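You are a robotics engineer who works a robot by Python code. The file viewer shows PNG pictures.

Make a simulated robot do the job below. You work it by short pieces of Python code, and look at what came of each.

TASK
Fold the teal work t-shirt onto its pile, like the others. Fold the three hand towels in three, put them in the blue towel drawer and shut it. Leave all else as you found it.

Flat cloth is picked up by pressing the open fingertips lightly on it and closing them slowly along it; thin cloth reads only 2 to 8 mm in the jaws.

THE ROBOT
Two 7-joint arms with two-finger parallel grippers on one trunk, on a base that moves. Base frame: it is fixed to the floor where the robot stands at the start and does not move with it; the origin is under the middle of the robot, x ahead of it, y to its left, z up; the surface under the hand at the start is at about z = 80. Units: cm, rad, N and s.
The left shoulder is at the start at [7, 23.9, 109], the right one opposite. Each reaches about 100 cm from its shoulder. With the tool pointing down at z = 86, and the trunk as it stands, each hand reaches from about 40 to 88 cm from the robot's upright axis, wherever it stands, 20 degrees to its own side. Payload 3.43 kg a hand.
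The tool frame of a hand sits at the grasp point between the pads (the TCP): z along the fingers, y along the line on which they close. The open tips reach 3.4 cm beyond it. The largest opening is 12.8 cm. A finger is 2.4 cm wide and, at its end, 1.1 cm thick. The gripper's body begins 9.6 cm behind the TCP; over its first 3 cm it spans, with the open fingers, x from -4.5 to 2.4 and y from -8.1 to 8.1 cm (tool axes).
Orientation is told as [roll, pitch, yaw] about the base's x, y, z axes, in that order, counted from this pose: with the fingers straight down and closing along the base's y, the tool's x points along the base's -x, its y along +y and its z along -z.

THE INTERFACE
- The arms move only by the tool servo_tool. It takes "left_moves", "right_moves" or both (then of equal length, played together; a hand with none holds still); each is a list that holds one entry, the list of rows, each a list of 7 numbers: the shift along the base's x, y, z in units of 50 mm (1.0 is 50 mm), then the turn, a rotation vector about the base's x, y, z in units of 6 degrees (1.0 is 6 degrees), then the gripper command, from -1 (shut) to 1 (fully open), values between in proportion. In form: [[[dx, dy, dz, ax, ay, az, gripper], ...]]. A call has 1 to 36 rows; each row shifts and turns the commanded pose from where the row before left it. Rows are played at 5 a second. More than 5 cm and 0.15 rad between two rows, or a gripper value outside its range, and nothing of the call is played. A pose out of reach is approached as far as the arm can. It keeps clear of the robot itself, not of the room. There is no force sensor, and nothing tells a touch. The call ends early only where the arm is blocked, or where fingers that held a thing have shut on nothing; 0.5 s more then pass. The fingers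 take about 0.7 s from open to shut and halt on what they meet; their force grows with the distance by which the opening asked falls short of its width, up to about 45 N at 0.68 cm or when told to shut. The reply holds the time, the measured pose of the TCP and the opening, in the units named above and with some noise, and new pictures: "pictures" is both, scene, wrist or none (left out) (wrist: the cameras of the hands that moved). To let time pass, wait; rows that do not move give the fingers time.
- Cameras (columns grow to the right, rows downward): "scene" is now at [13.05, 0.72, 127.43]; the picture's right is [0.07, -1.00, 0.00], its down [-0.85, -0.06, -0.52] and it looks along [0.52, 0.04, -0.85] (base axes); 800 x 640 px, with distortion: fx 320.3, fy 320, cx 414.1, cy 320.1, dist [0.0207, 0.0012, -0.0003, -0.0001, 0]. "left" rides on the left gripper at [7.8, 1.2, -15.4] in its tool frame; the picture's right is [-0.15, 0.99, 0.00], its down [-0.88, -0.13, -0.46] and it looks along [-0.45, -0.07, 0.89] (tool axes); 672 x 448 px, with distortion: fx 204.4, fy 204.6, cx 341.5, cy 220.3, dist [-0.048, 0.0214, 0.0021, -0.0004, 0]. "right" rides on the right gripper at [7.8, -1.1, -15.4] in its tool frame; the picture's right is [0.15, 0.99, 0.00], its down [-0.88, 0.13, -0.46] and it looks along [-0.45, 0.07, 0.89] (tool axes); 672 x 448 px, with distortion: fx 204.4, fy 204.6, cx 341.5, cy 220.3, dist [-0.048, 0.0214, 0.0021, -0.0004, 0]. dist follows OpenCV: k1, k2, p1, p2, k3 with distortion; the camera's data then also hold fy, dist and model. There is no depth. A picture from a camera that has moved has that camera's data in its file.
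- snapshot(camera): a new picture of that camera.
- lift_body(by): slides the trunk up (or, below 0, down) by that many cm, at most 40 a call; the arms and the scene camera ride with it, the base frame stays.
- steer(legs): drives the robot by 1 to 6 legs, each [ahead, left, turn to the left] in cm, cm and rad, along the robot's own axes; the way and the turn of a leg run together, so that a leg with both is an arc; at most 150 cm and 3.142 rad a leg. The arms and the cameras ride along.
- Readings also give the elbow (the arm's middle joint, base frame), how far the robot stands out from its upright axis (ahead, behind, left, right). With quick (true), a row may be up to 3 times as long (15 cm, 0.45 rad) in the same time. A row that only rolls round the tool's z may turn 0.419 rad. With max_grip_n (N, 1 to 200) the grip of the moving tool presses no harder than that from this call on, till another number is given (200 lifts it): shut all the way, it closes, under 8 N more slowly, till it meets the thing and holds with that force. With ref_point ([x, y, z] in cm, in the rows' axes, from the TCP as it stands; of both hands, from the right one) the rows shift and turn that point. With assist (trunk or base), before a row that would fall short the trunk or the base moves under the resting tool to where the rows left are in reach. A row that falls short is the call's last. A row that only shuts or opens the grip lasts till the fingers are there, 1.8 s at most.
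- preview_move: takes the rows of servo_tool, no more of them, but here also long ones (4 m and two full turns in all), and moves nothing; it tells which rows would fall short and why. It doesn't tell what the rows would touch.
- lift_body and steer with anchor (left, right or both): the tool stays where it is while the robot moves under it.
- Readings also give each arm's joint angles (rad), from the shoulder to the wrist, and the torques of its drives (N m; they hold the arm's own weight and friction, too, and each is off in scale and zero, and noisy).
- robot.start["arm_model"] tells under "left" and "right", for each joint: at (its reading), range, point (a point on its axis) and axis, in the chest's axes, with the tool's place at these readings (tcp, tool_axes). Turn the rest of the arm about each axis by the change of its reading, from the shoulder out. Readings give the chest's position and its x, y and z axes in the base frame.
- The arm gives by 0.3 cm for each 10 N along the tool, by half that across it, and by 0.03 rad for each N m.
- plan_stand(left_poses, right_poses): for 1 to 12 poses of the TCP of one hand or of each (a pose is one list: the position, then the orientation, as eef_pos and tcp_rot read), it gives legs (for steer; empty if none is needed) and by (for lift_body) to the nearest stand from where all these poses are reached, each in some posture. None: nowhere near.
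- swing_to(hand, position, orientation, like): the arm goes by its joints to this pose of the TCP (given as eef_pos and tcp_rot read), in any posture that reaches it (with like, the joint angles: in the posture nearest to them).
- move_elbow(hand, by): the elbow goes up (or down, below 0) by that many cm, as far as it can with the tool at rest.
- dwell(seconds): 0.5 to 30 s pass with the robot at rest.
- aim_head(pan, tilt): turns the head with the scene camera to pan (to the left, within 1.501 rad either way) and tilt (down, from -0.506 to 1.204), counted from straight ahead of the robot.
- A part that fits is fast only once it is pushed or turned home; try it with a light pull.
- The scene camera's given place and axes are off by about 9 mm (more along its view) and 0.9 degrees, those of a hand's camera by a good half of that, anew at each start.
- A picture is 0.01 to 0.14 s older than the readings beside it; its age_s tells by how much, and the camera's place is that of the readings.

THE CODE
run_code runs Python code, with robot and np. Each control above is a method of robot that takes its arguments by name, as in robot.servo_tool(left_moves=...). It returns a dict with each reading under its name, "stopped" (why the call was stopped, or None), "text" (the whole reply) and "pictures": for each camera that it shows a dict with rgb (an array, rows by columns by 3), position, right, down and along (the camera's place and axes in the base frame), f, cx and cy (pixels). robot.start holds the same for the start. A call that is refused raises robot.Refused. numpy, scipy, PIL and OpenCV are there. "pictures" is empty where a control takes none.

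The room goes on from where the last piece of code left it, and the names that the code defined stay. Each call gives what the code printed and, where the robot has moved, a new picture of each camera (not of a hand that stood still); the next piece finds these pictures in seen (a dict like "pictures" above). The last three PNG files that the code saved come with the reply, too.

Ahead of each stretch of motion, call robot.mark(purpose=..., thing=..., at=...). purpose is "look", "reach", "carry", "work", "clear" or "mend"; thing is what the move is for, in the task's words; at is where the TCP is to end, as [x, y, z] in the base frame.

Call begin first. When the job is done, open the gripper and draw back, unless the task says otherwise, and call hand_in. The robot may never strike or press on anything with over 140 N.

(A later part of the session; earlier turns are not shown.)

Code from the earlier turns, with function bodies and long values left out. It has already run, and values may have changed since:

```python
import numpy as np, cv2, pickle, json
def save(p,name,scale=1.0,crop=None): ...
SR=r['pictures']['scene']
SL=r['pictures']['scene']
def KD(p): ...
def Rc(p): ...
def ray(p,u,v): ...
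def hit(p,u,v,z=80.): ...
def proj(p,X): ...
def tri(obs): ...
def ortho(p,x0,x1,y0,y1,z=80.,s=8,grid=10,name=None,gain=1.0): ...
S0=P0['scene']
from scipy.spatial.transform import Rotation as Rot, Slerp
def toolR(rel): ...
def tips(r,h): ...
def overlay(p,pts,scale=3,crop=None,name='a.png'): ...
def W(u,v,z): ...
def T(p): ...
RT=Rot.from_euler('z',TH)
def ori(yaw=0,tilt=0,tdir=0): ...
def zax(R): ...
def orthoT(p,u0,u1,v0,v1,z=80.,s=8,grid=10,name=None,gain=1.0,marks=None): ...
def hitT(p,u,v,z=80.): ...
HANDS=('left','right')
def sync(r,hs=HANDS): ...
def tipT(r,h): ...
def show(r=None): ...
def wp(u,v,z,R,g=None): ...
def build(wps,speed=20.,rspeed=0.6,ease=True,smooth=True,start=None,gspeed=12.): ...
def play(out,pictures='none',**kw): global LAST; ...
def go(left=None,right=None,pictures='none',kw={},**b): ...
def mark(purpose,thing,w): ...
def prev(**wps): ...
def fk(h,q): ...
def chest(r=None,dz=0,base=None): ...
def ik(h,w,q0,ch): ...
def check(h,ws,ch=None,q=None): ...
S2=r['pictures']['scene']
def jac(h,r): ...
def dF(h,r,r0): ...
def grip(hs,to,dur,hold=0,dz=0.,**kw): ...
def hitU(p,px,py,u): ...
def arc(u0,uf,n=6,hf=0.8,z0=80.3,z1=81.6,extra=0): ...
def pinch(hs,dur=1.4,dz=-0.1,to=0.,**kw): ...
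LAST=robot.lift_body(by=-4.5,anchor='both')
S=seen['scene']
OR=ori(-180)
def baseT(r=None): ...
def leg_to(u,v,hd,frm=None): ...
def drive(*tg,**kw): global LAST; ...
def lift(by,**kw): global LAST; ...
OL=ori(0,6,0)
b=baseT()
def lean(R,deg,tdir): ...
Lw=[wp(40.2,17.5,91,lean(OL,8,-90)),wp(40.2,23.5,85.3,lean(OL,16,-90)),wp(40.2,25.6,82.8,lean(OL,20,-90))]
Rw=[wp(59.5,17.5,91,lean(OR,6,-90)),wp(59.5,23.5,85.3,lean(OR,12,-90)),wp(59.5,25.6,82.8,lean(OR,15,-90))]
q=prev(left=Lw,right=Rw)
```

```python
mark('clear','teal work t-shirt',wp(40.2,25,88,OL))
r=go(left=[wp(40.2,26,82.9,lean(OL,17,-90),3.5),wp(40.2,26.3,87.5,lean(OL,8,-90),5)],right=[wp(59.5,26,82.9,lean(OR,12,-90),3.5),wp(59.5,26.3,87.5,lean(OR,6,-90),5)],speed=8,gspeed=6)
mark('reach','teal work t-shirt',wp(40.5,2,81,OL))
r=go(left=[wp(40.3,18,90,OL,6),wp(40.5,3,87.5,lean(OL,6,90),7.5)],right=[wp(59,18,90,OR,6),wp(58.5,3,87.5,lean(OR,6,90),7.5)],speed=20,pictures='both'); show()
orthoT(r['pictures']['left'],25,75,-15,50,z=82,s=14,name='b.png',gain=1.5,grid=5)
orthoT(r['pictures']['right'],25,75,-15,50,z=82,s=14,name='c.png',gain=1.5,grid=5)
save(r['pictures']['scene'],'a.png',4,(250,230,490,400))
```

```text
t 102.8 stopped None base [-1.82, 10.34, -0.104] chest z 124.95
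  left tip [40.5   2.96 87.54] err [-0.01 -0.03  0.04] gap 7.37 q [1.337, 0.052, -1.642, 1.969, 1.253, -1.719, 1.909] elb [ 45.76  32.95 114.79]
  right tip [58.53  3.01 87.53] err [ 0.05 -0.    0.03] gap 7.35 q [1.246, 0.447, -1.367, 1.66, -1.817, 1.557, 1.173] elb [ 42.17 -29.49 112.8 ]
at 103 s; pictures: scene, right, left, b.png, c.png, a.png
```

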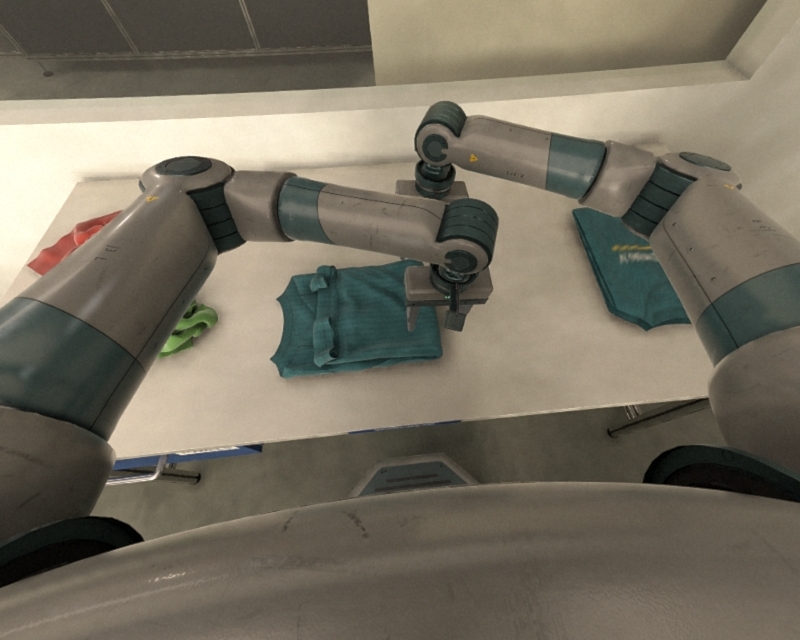

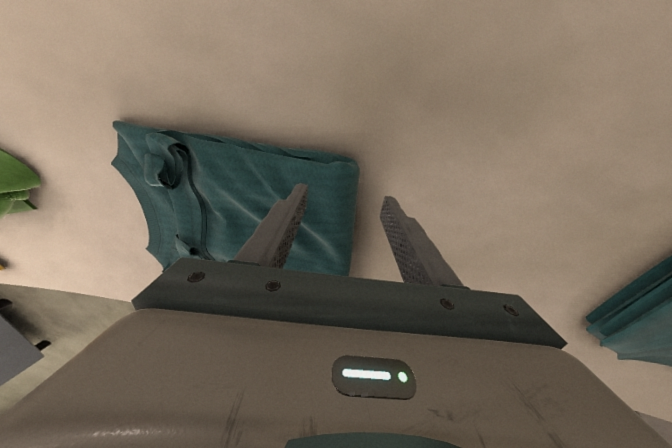

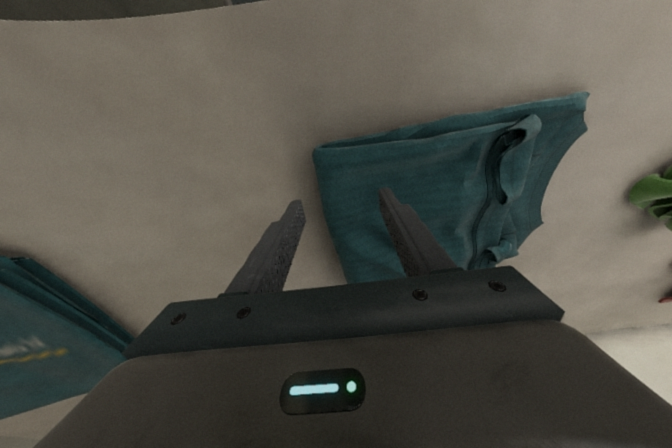

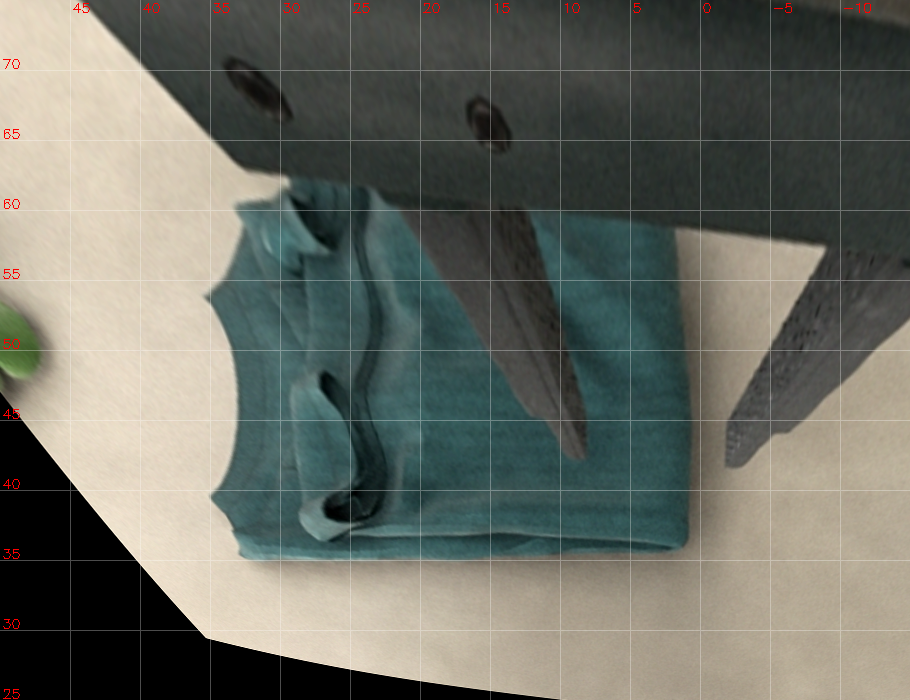

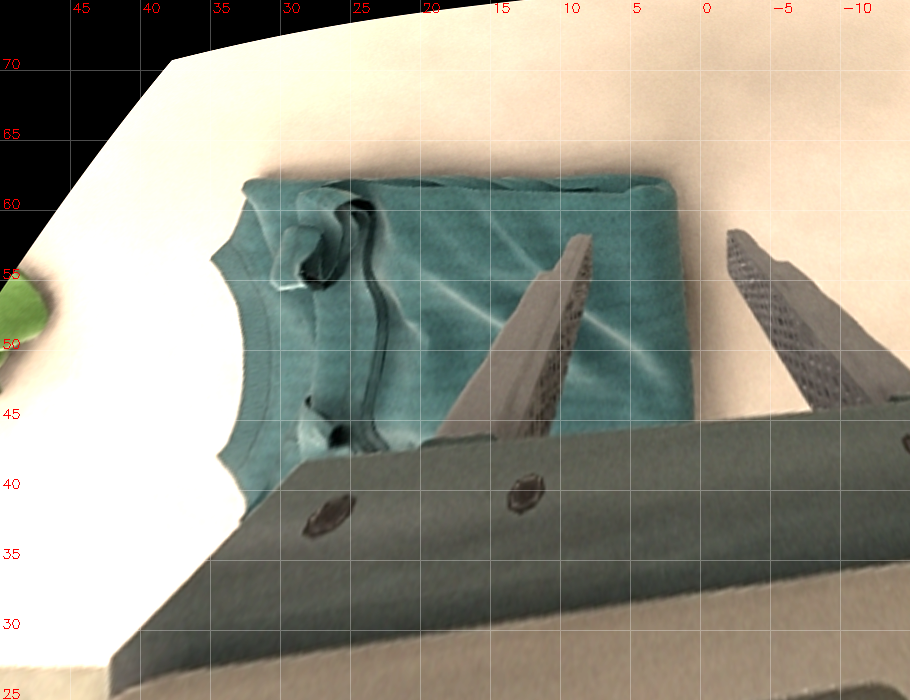

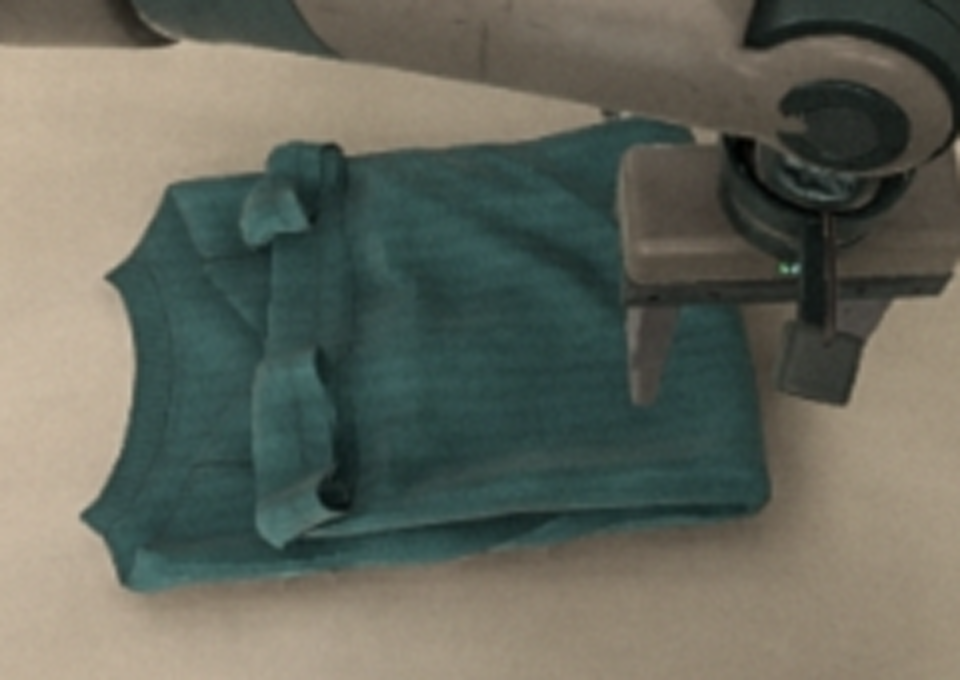

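```python
F0=LAST
GL=lean(OL,20,90); GRr=lean(OR,20,90)
r=go(left=[wp(40.2,2.0,84,GL,5.4),wp(40.2,2.5,81.25,GL,5.2)],right=[wp(58.5,2.9,84,GRr,5.4),wp(58.5,3.4,81.25,GRr,5.2)],speed=[8,5],pictures='wrist'); show(); print([dF(h,r,F0) for h in HANDS])
save(r['pictures']['left'],'a.png',4,(240,110,460,260))
r=pinch(HANDS,dur=1.0,dz=-0.5); show(); print([dF(h,r,F0) for h in HANDS])
mark('carry','teal work t-shirt',wp(40.2,15,122,OL))
r=go(left=[wp(40.2,3.5,85,GL),wp(40.2,6,92,lean(OL,16,90))],right=[wp(58.5,4.2,85,GRr),wp(58.5,6.4,92,lean(OR,16,90))],speed=10); show()
```

```text
t 104.8 stopped None base [-1.82, 10.34, -0.104] chest z 124.97
  left tip [40.19  2.38 81.4 ] err [-0.02 -0.11  0.15] gap 5.35 q [1.351, -0.133, -1.859, 1.719, 1.323, -1.716, 1.894] elb [ 44.88  25.21 114.9 ]
  right tip [58.53  3.38 81.33] err [ 0.03 -0.02  0.09] gap 5.35 q [1.077, 0.536, -1.302, 1.632, -1.812, 1.3, 1.011] elb [ 38.33 -33.01 107.5 ]
[array([-0.2 , -2.  ,  3.85]), array([ 5.37,  4.64, -0.41])]
t 106.6 stopped None base [-1.82, 10.35, -0.104] chest z 124.98
  left tip [40.19  2.55 81.11] err [-0.    0.01  0.34] gap 0.77 q [1.346, -0.138, -1.866, 1.703, 1.325, -1.721, 1.883] elb [ 44.8  25.  114.7]
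  right tip [58.56  3.47 81.22] err [0.06 0.03 0.46] gap 0.86 q [1.07, 0.538, -1.297, 1.623, -1.805, 1.286, 0.993] elb [ 38.14 -33.14 107.3 ]
[array([-0.34,  2.41, 10.76]), array([5.67, 6.59, 7.18])]
t 109.0 stopped None base [-1.82, 10.34, -0.104] chest z 125.0
  left tip [40.14  5.96 92.05] err [-0.06 -0.03  0.05] gap 0.68 q [1.548, -0.007, -1.745, 1.958, 1.492, -1.714, 1.962] elb [ 46.82  30.55 123.5 ]
  right tip [58.51  6.41 92.07] err [ 0.02 -0.02  0.06] gap 0.7 q [1.244, 0.466, -1.272, 1.695, -1.731, 1.487, 1.166] elb [ 41.96 -30.31 113.3 ]
at 109 s; pictures: scene, right, left, a.png
```

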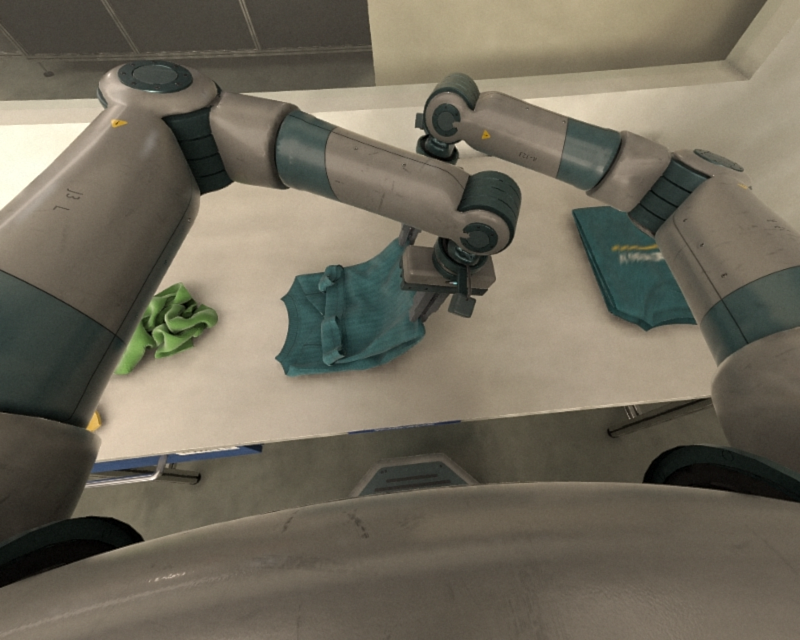

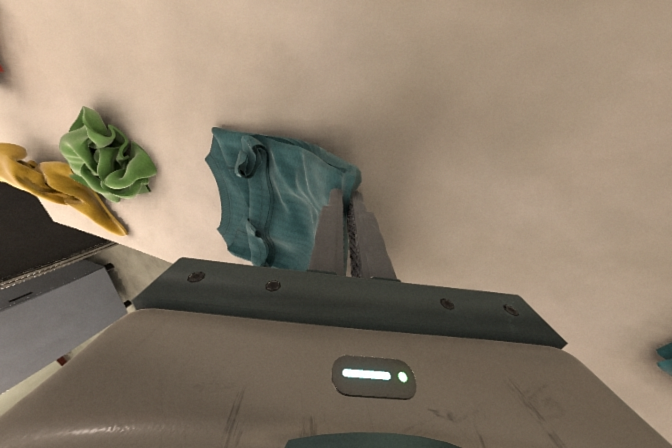

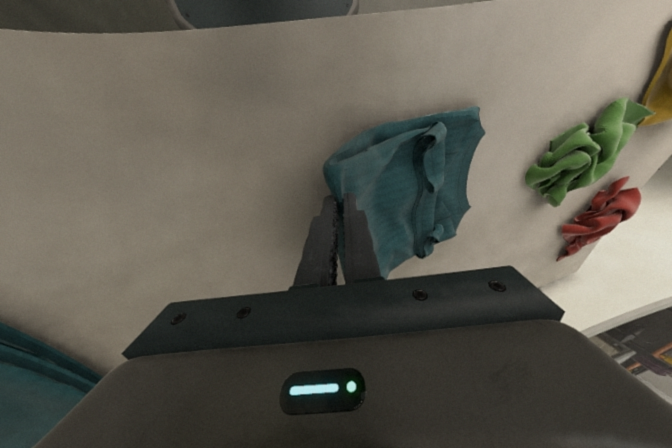

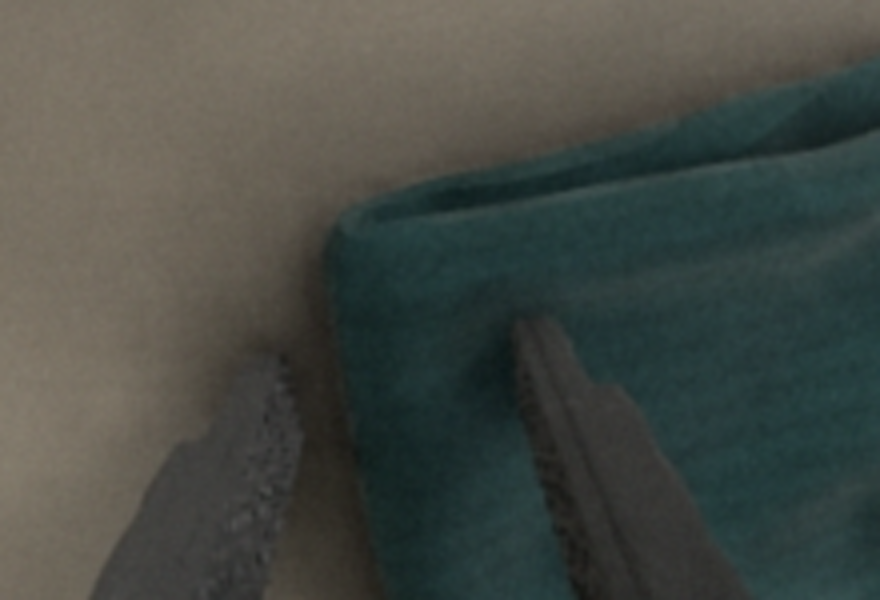

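```python
def pair(u,v,z,ang,half=9.15,tilt=0,tdir=0):
    a=np.radians(ang); d=np.array([np.cos(a),np.sin(a)])*half
    return (wp(u-d[0],v-d[1],z,lean(ori(ang,6,ang),tilt,tdir)), wp(u+d[0],v+d[1],z,lean(ori(ang-180),tilt,tdir)))
ps=[pair(49.3,10,105,0),pair(49,12,116,-15),pair(47,11,121,-55),pair(44,10,122,-90)]
Lw=[p[0] for p in ps];Rw=[p[1] for p in ps]
prev(left=Lw,right=Rw); qL=check('left',Lw); qR=check('right',Rw)
ch=chest(base=(-0.5,-53,0,125))
ps=[pair(38,-53,120,-90),pair(55,-53,103,-90),pair(73,-53,85,-90,tilt=5,tdir=180)]
check('left',[p[0] for p in ps],ch,qL); check('right',[p[1] for p in ps],ch,qR);
```

```text
every row is in reach
left [ 40.15  10.   105.  ] err 0.0 [ 1.68  0.29 -1.47  2.2   1.63 -1.65  1.92] elbow [ 46.  43. 130.]
left [ 40.16  14.37 116.  ] err 0.0 [ 1.81  0.4  -1.27  2.18  1.87 -1.75  1.57] elbow [ 44.  48. 135.]
left [ 41.75  18.5  121.  ] err 0.0 [ 1.75  0.49 -1.08  2.1   1.95 -1.89  0.75] elbow [ 42.  51. 134.]
left [ 44.    19.15 122.  ] err 0.0 [ 1.67  0.47 -0.99  1.99  1.94 -1.99  0.07] elbow [ 43.  51. 131.]
right [ 58.45  10.   105.  ] err 0.0 [ 1.53  0.23 -1.32  1.54 -1.62  1.82  1.3 ] elbow [ 47. -21. 124.]
right [ 57.84   9.63 116.  ] err 0.0 [ 1.68  0.2  -1.24  1.47 -1.49  1.93  1.56] elbow [ 46. -20. 131.]
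right [ 52.25   3.5  121.  ] err 0.0 [ 1.79  0.36 -1.24  1.69 -1.3   1.94  2.37] elbow [ 44. -27. 135.]
right [ 44.     0.85 122.  ] err 0.0 [ 2.17  0.5  -1.64  1.95 -1.01  1.59  3.  ] elbow [ 37. -32. 147.]
left [ 38.   -43.85 120.  ] err 0.0 [ 1.69  0.49 -0.98  2.23  2.05 -1.89  0.3 ] elbow [ 45. -12. 132.]
left [ 55.   -43.85 103.  ] err 0.0 [ 1.43  0.53 -1.25  1.89  1.56 -1.74 -0.23] elbow [ 44. -10. 121.]
left [ 73.   -43.85  85.  ] err 0.0 [ 1.3   0.23 -1.38  0.92  1.42 -1.52 -0.9 ] elbow [ 47. -23. 115.]
right [ 38.   -62.15 120.  ] err 0.0 [ 2.48  0.48 -1.95  2.19 -0.83  1.25  3.  ] elbow [ 31. -94. 156.]
right [ 55.   -62.15 103.  ] err 0.0 [ 2.1   0.37 -2.17  1.86 -1.16  1.1   2.81] elbow [ 42. -90. 144.]
right [ 73.   -62.15  85.  ] err 0.0 [ 1.59  0.11 -2.15  0.88 -1.1   1.23  2.22] elbow [ 49. -79. 124.]
at 109 s; pictures: scene
```

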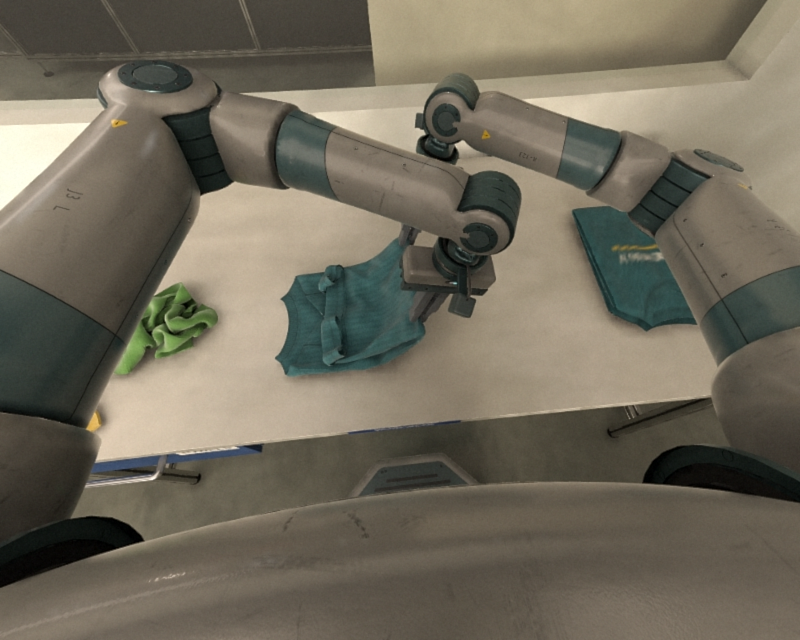

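```python
print('foot R',T(tri([(S0,652,518),(S2,595,440)])[0]),hitT(S0,652,518,0),hitT(S2,595,440,0))
print('foot L',hitT(S0,188,421,0),hitT(S2,193,444,0),hitT(SL,321,377,0))
print('wall R skirting',hitT(SR,578,228,0),hitT(SR,800,350,0),hitT(S2,780,289,0))
print('base front',T(tri([(S0,390,461),(S2,387,436)])[0]),T(tri([(S0,460,464),(S2,443,436)])[0]))
print('table corners',hitT(S2,681,148),hitT(S,93,168),hitT(SL,254,217),hitT(SL,256,256))
save(SL,'a.png',5,(230,230,430,420))
save(S2,'b.png',5,(0,400,260,480))
save(S2,'c.png',5,(290,400,480,470))
```

```text
foot R [ 27.31 -75.67   0.87] [ 27.2  -76.21   0.  ] [ 27.62 -76.11   0.  ]
foot L [28.91 93.58  0.  ] [28.28 92.76  0.  ] [29.26 94.02  0.  ]
wall R skirting [ 102.35 -217.54    0.  ] [ -24.36 -210.27    0.  ] [ 100.91 -189.74    0.  ]
base front [ 11.21   0.2  148.5 ] [25.3  -7.88 40.99]
table corners [102.1  -81.03  80.  ] [102.03  97.24  80.  ] [30.27 97.41 80.  ] [23.48 80.3  80.  ]
at 109 s; pictures: a.png, b.png, c.png
```

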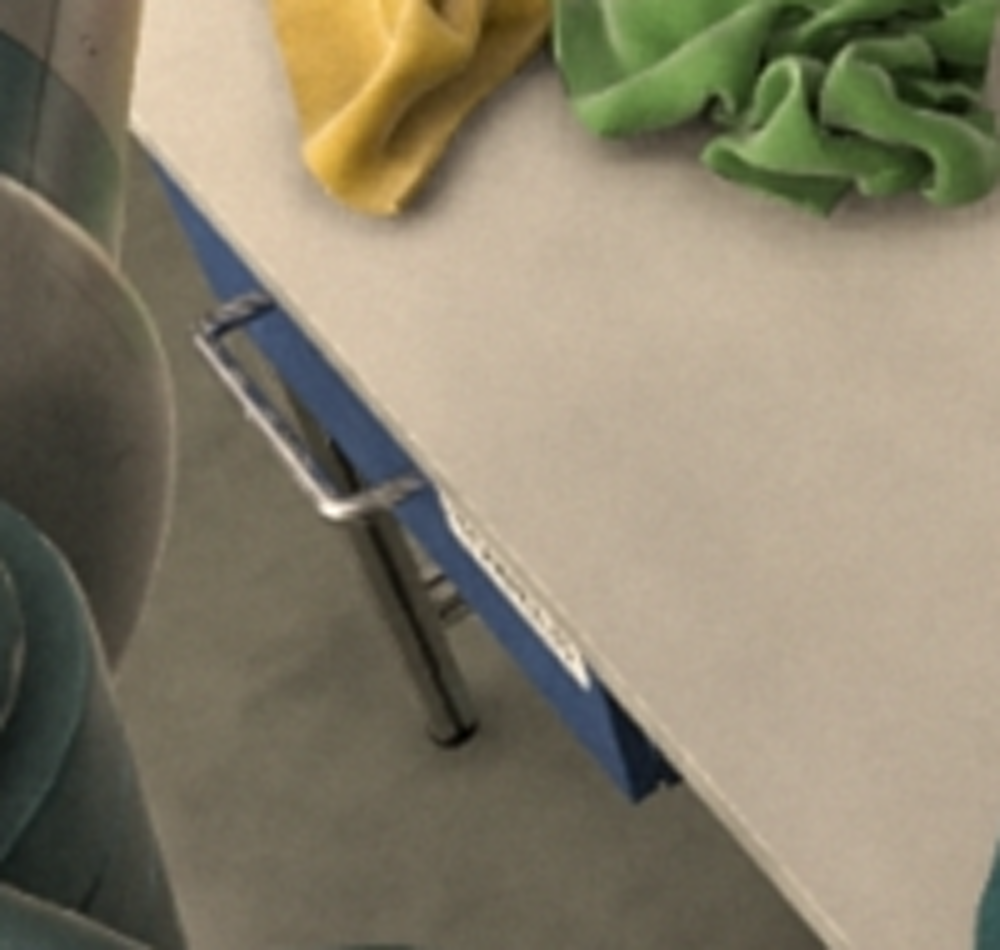

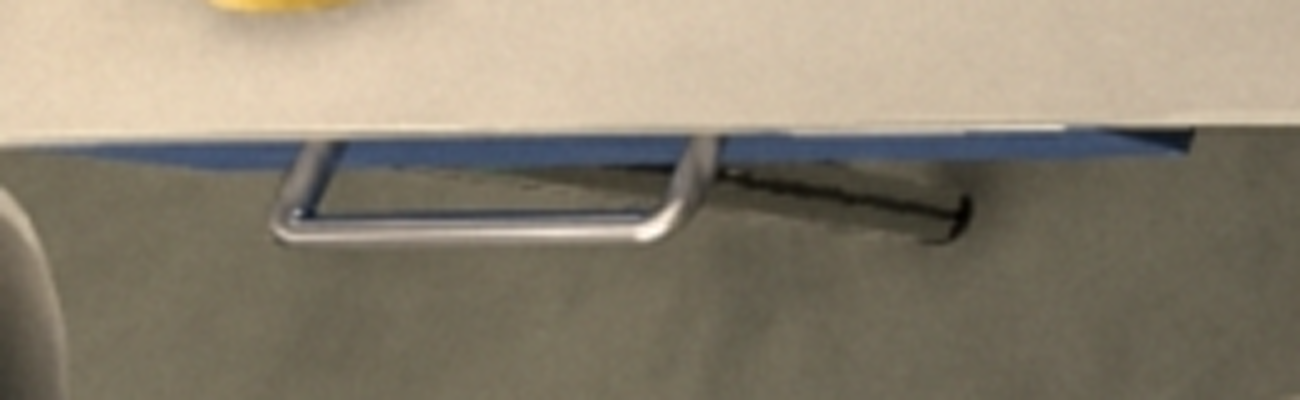

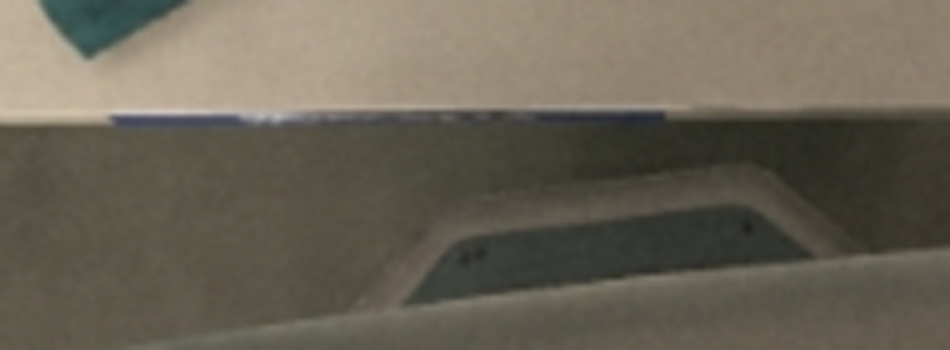

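```python
def pair(u,v,z,ang,half=9.2,tilt=0,tdir=0,ry=0,lt=6):
    a=np.radians(ang); d=np.array([np.cos(a),np.sin(a)])*half
    return (wp(u-d[0],v-d[1],z,lean(ori(ang,lt,ang),tilt,tdir)), wp(u+d[0],v+d[1],z,lean(ori(ang-180+ry),tilt,tdir)))
ps=[pair(49.3,11,105,0,tilt=6,tdir=90),pair(49,14,116,-5),pair(47,12,121,-50,ry=8),pair(42,10.1,122,-90,ry=18,tilt=5)]
Lw=[p[0] for p in ps];Rw=[p[1] for p in ps]
q=prev(left=Lw,right=Rw)
assert 'every row' in q['text']
mark('carry','teal work t-shirt',wp(42,-44,122,ori(-90)))
r=go(left=Lw,right=Rw,speed=15,rspeed=0.55); show()
r=drive((-2.5,-52.5,0)); show()
```

```text
every row is in reach
t 115.1 stopped None base [-1.82, 10.34, -0.104] chest z 125.01
  left tip [ 42.    19.38 121.99] err [ 0.01  0.09 -0.01] gap 0.64 q [1.899, 0.565, -1.227, 2.115, 1.991, -1.745, 0.079] elb [ 39.54  54.41 138.2 ]
  right tip [ 42.05   0.97 122.06] err [0.07 0.08 0.06] gap 0.68 q [2.126, 0.525, -1.513, 2.077, -1.077, 1.627, 2.836] elb [ 36.86 -32.47 145.6 ]
base [ -2.88 -52.3   -0.37] None
t 119.1 stopped None base [-8.42, -51.7, -0.113] chest z 125.01
  left tip [ 42.02 -43.65 121.97] err [0. 0. 0.] gap 0.64 q [1.899, 0.564, -1.227, 2.115, 1.991, -1.744, 0.08] elb [ 39.96  -8.81 138.3 ]
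  right tip [ 41.93 -62.07 122.06] err [0. 0. 0.] gap 0.68 q [2.126, 0.527, -1.511, 2.079, -1.077, 1.627, 2.836] elb [ 36.37 -95.68 145.6 ]
at 120 s; pictures: scene, right, left
```

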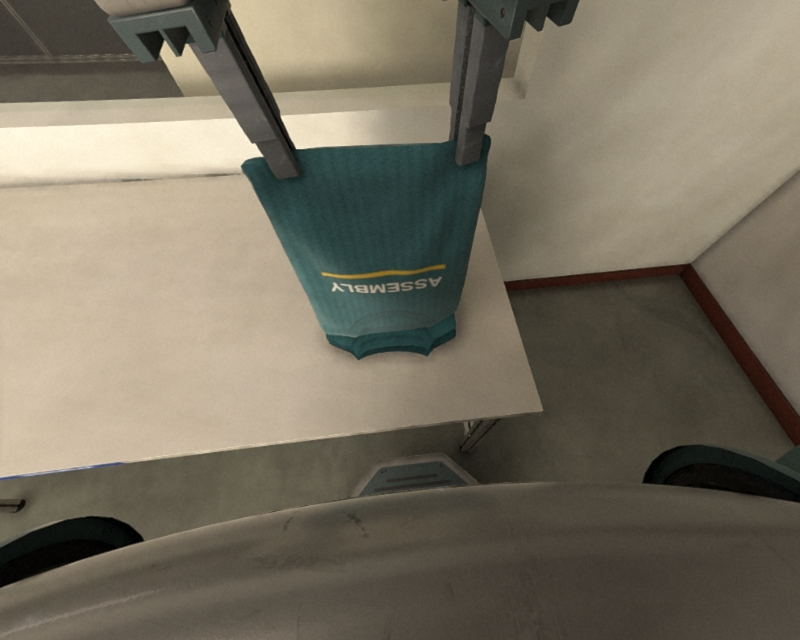

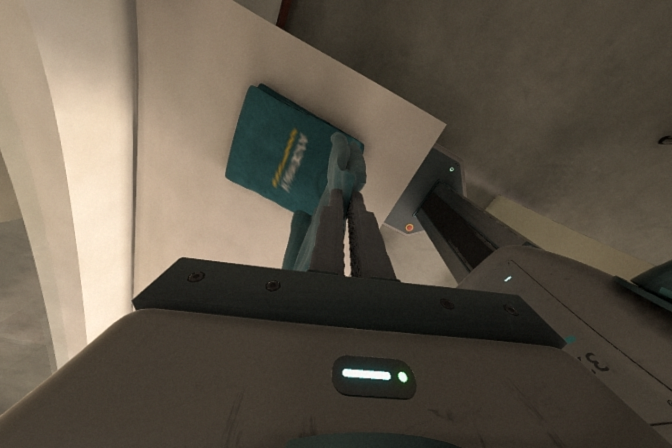

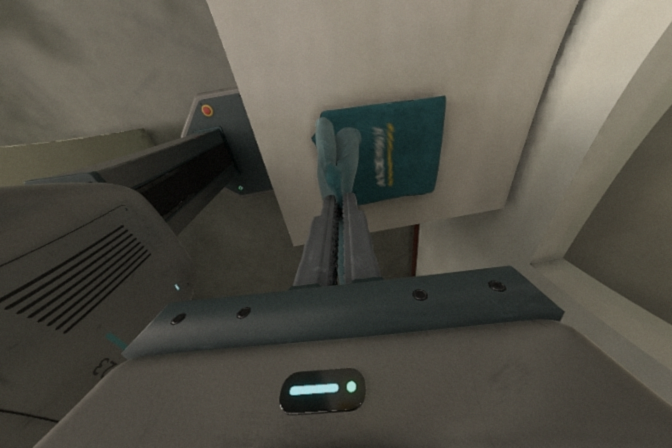

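```python
S=seen['scene']
save(S,'a.png',4,(290,250,500,380))
im1=cv2.resize(seen['left']['rgb'][80:230,280:460],None,fx=4,fy=4,interpolation=cv2.INTER_CUBIC)
im2=cv2.resize(seen['right']['rgb'][110:260,220:400],None,fx=4,fy=4,interpolation=cv2.INTER_CUBIC)
save(np.clip(np.hstack([im1,im2])*1.6,0,255).astype(np.uint8),'b.png')
a=orthoT(seen['left'],25,85,-80,-30,z=83,s=12,gain=1.5,grid=5); b=orthoT(seen['right'],25,85,-80,-30,z=83,s=12,gain=1.5,grid=5)
save(np.hstack([a,b]),'c.png')
for uv in((243,166),(490,138),(323,275),(445,266),(327,335),(455,315)): print(hitU(S,*uv,42))
```

```text
[ 42.   -39.6  122.12]
[ 42.   -65.34 123.28]
[ 42.   -43.12 103.46]
[ 42.   -62.33 102.87]
[ 42.   -39.17  83.91]
[ 42.   -65.79  86.72]
at 120 s; pictures: a.png, b.png, c.png
```

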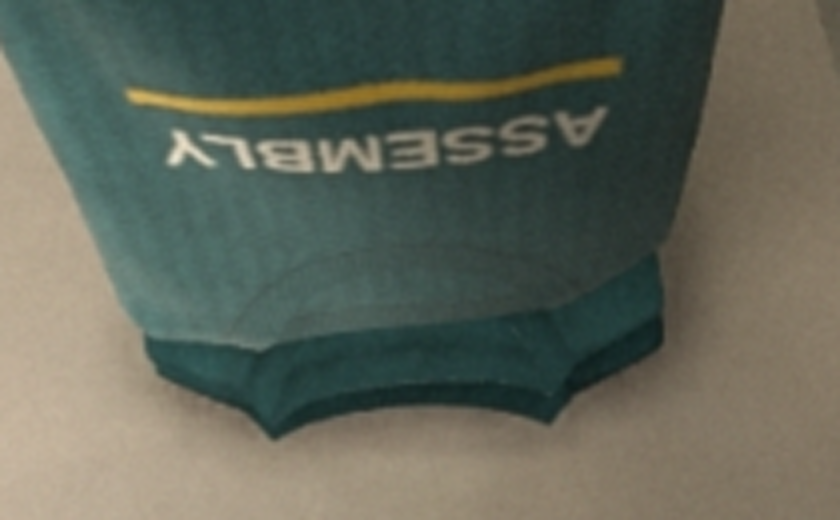

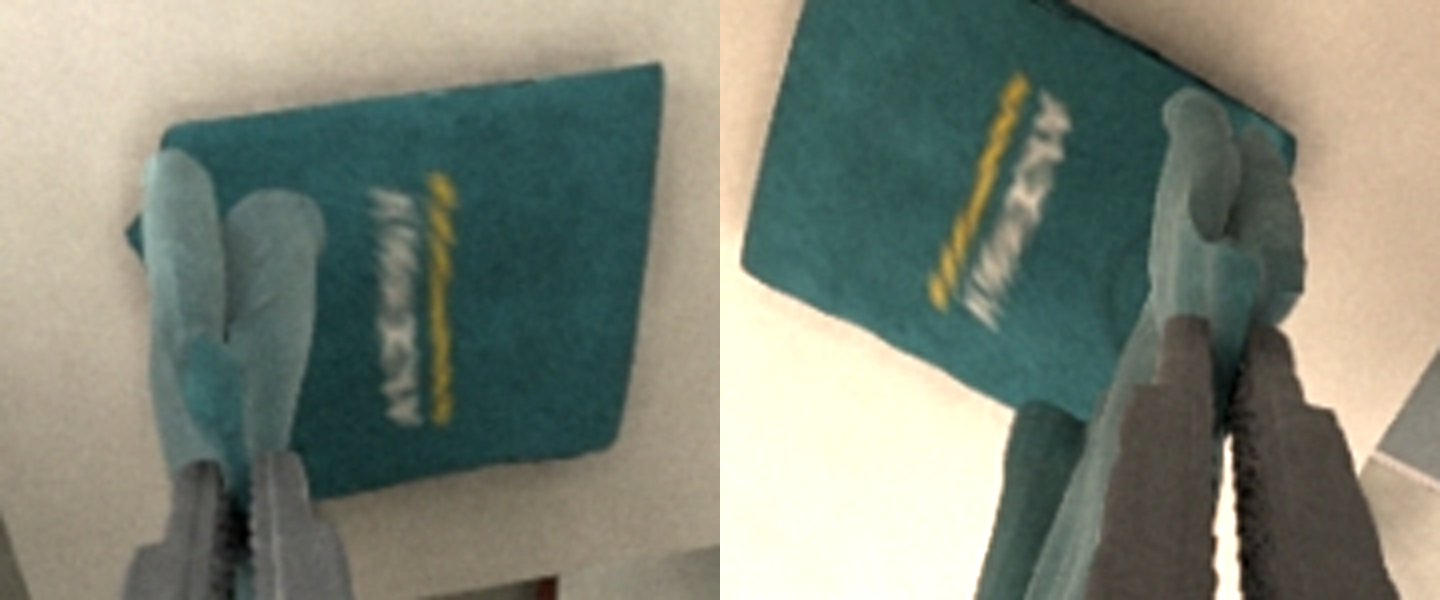

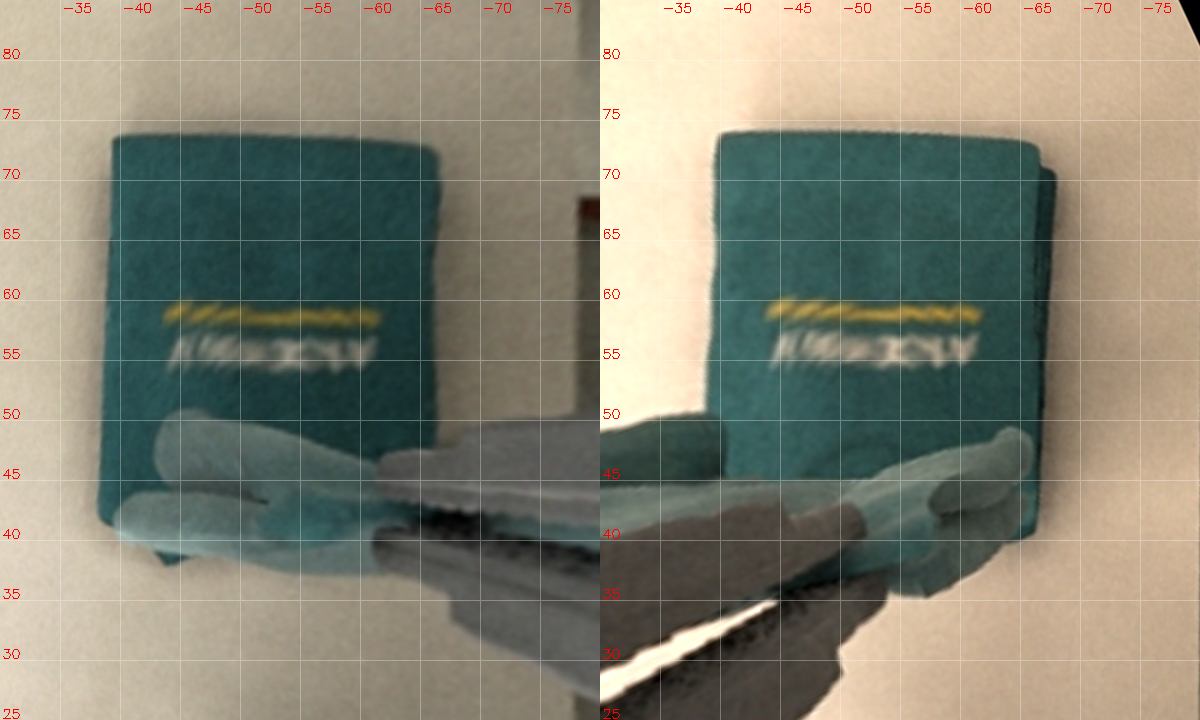

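```python
vc=-52.6
ps=[pair(37.3,vc,122,-90,ry=22,tilt=3),pair(38.8,vc,119.5,-90,ry=20,tilt=3),pair(54.5,vc,104,-90,ry=8,lt=3),pair(67.5,vc,91,-90,ry=0,lt=0),pair(71.3,vc,86.8,-90,lt=0,tilt=3,tdir=180),pair(72.3,vc,85.0,-90,lt=0,tilt=6,tdir=180)]
Lw=[p[0] for p in ps];Rw=[p[1] for p in ps]
q=prev(left=Lw,right=Rw)
assert 'every row' in q['text']
mark('carry','teal work t-shirt',Lw[-1])
r=go(left=Lw,right=Rw,speed=[5,7,12,12,9,6],pictures='both'); show()
orthoT(r['pictures']['scene'],25,85,-80,-25,z=84.5,s=14,gain=1.4,grid=5,name='a.png')
a=orthoT(r['pictures']['left'],25,85,-80,-30,z=84.5,s=12,gain=1.5,grid=5); b=orthoT(r['pictures']['right'],25,85,-80,-30,z=84.5,s=12,gain=1.5,grid=5)
save(np.hstack([a,b]),'c.png')
```

```text
every row is in reach
t 126.7 stopped None base [-8.43, -51.71, -0.113] chest z 125.02
  left tip [ 72.22 -43.68  85.33] err [-0.12 -0.28  0.33] gap 0.66 q [1.382, 0.159, -1.536, 0.812, 1.491, -1.524, -0.909] elb [ 46.37 -25.52 117.1 ]
  right tip [ 72.26 -61.97  85.41] err [-0.07 -0.17  0.41] gap 0.77 q [1.464, 0.124, -1.773, 0.775, -1.426, 1.422, 2.197] elb [ 46.37 -79.12 119.9 ]
at 127 s; pictures: scene, right, left, a.png, c.png
```

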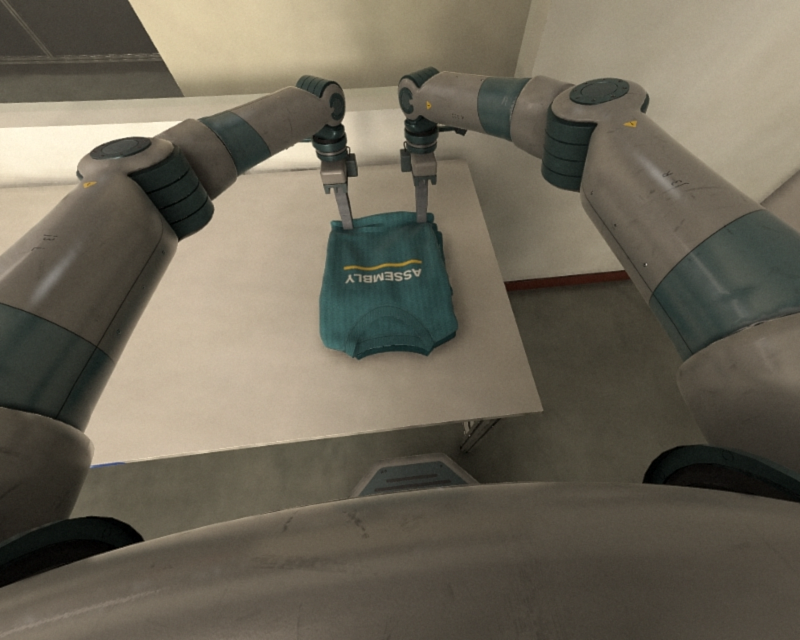

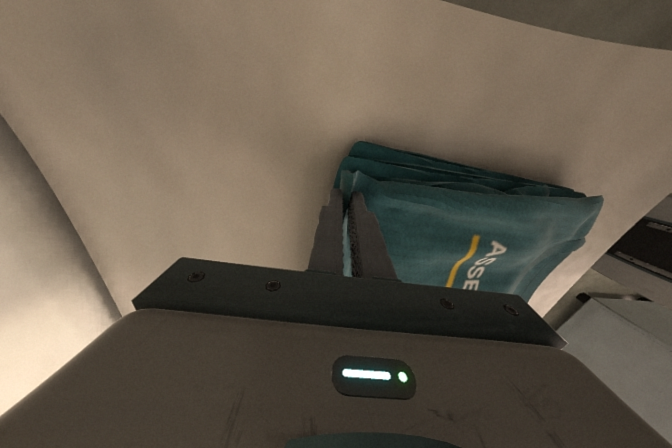

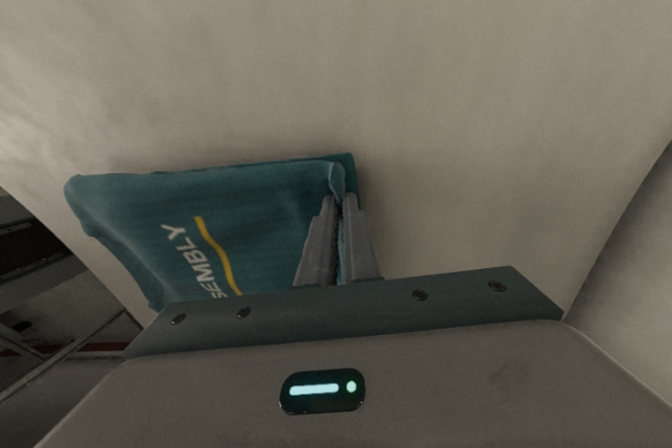

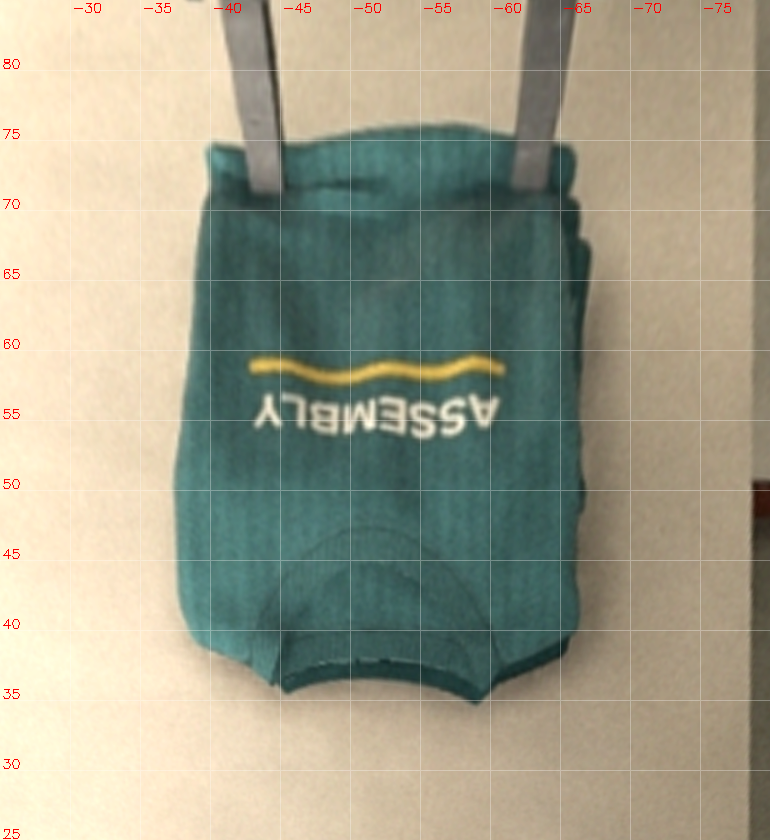

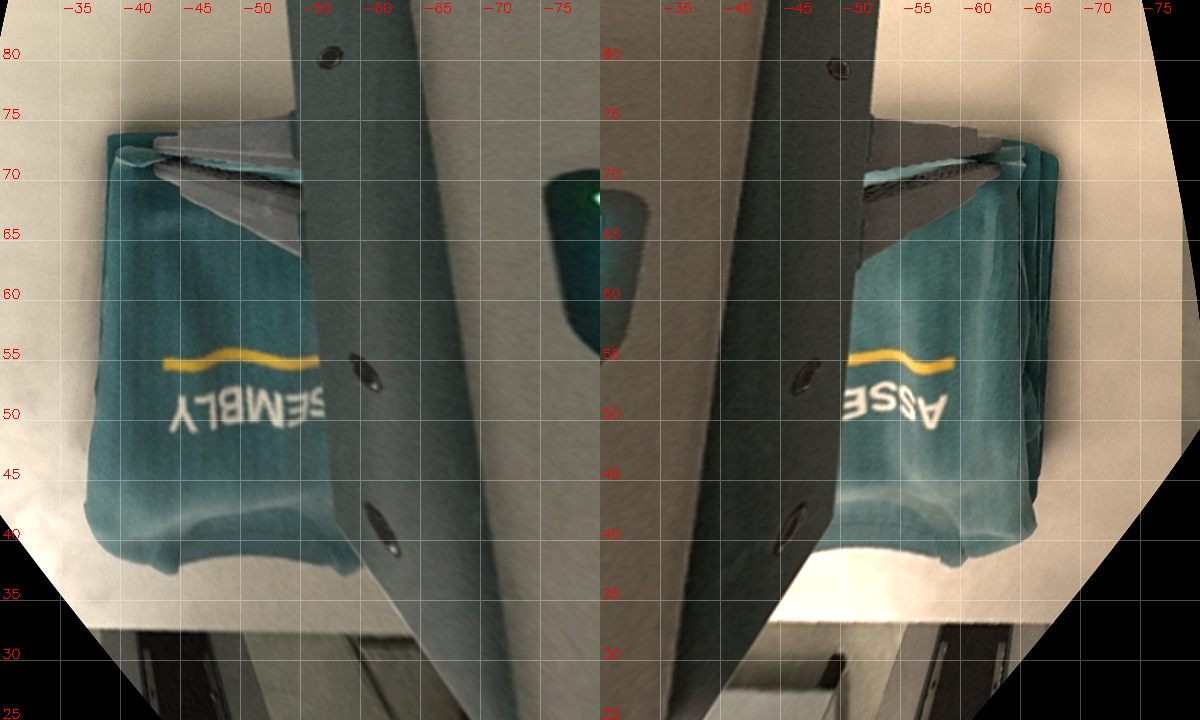

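```python
def gp(p,g): return (p[0],p[1],g)
ps=[(pair(72.9,vc,85.5,-90,lt=0,tilt=6,tdir=180),0),(pair(73.8,vc,85.7,-90,lt=0,tilt=3,tdir=180),3.6),(pair(76,vc,86.8,-90,lt=0,tilt=-5,tdir=180),4),(pair(76,vc,91,-90,lt=0,tilt=-5,tdir=180),5)]
Lw=[gp(p[0],g) for p,g in ps]+[wp(66,-33,101,ori(-60),8)];Rw=[gp(p[1],g) for p,g in ps]+[wp(66,-70,101,ori(-200),8)]
q=prev(left=Lw,right=Rw)
assert 'every row' in q['text']
mark('clear','teal work t-shirt',Lw[-1])
r=go(left=Lw,right=Rw,speed=[3,5,6,10,18],gspeed=6,rspeed=0.7,pictures='both'); show()
orthoT(r['pictures']['scene'],25,85,-80,-25,z=85.5,s=14,gain=1.4,grid=5,name='a.png')
a=orthoT(r['pictures']['left'],25,85,-80,-30,z=85.5,s=12,gain=1.5,grid=5); b=orthoT(r['pictures']['right'],25,85,-80,-30,z=85.5,s=12,gain=1.5,grid=5)
save(np.hstack([a,b]),'c.png')
```

```text
every row is in reach
t 131.3 stopped None base [-8.42, -51.71, -0.113] chest z 125.02
  left tip [ 66.04 -33.19 100.99] err [ 0.01 -0.19 -0.01] gap 7.99 q [1.583, 0.571, -1.499, 1.475, 1.567, -1.646, -0.131] elb [ 42.26  -8.66 125.7 ]
  right tip [ 66.   -70.14 100.95] err [-0.01 -0.13 -0.05] gap 7.92 q [1.717, 0.503, -1.73, 1.445, -1.436, 1.499, 1.265] elb [ 42.32 -94.84 130.2 ]
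at 131 s; pictures: scene, right, left, a.png, c.png
```

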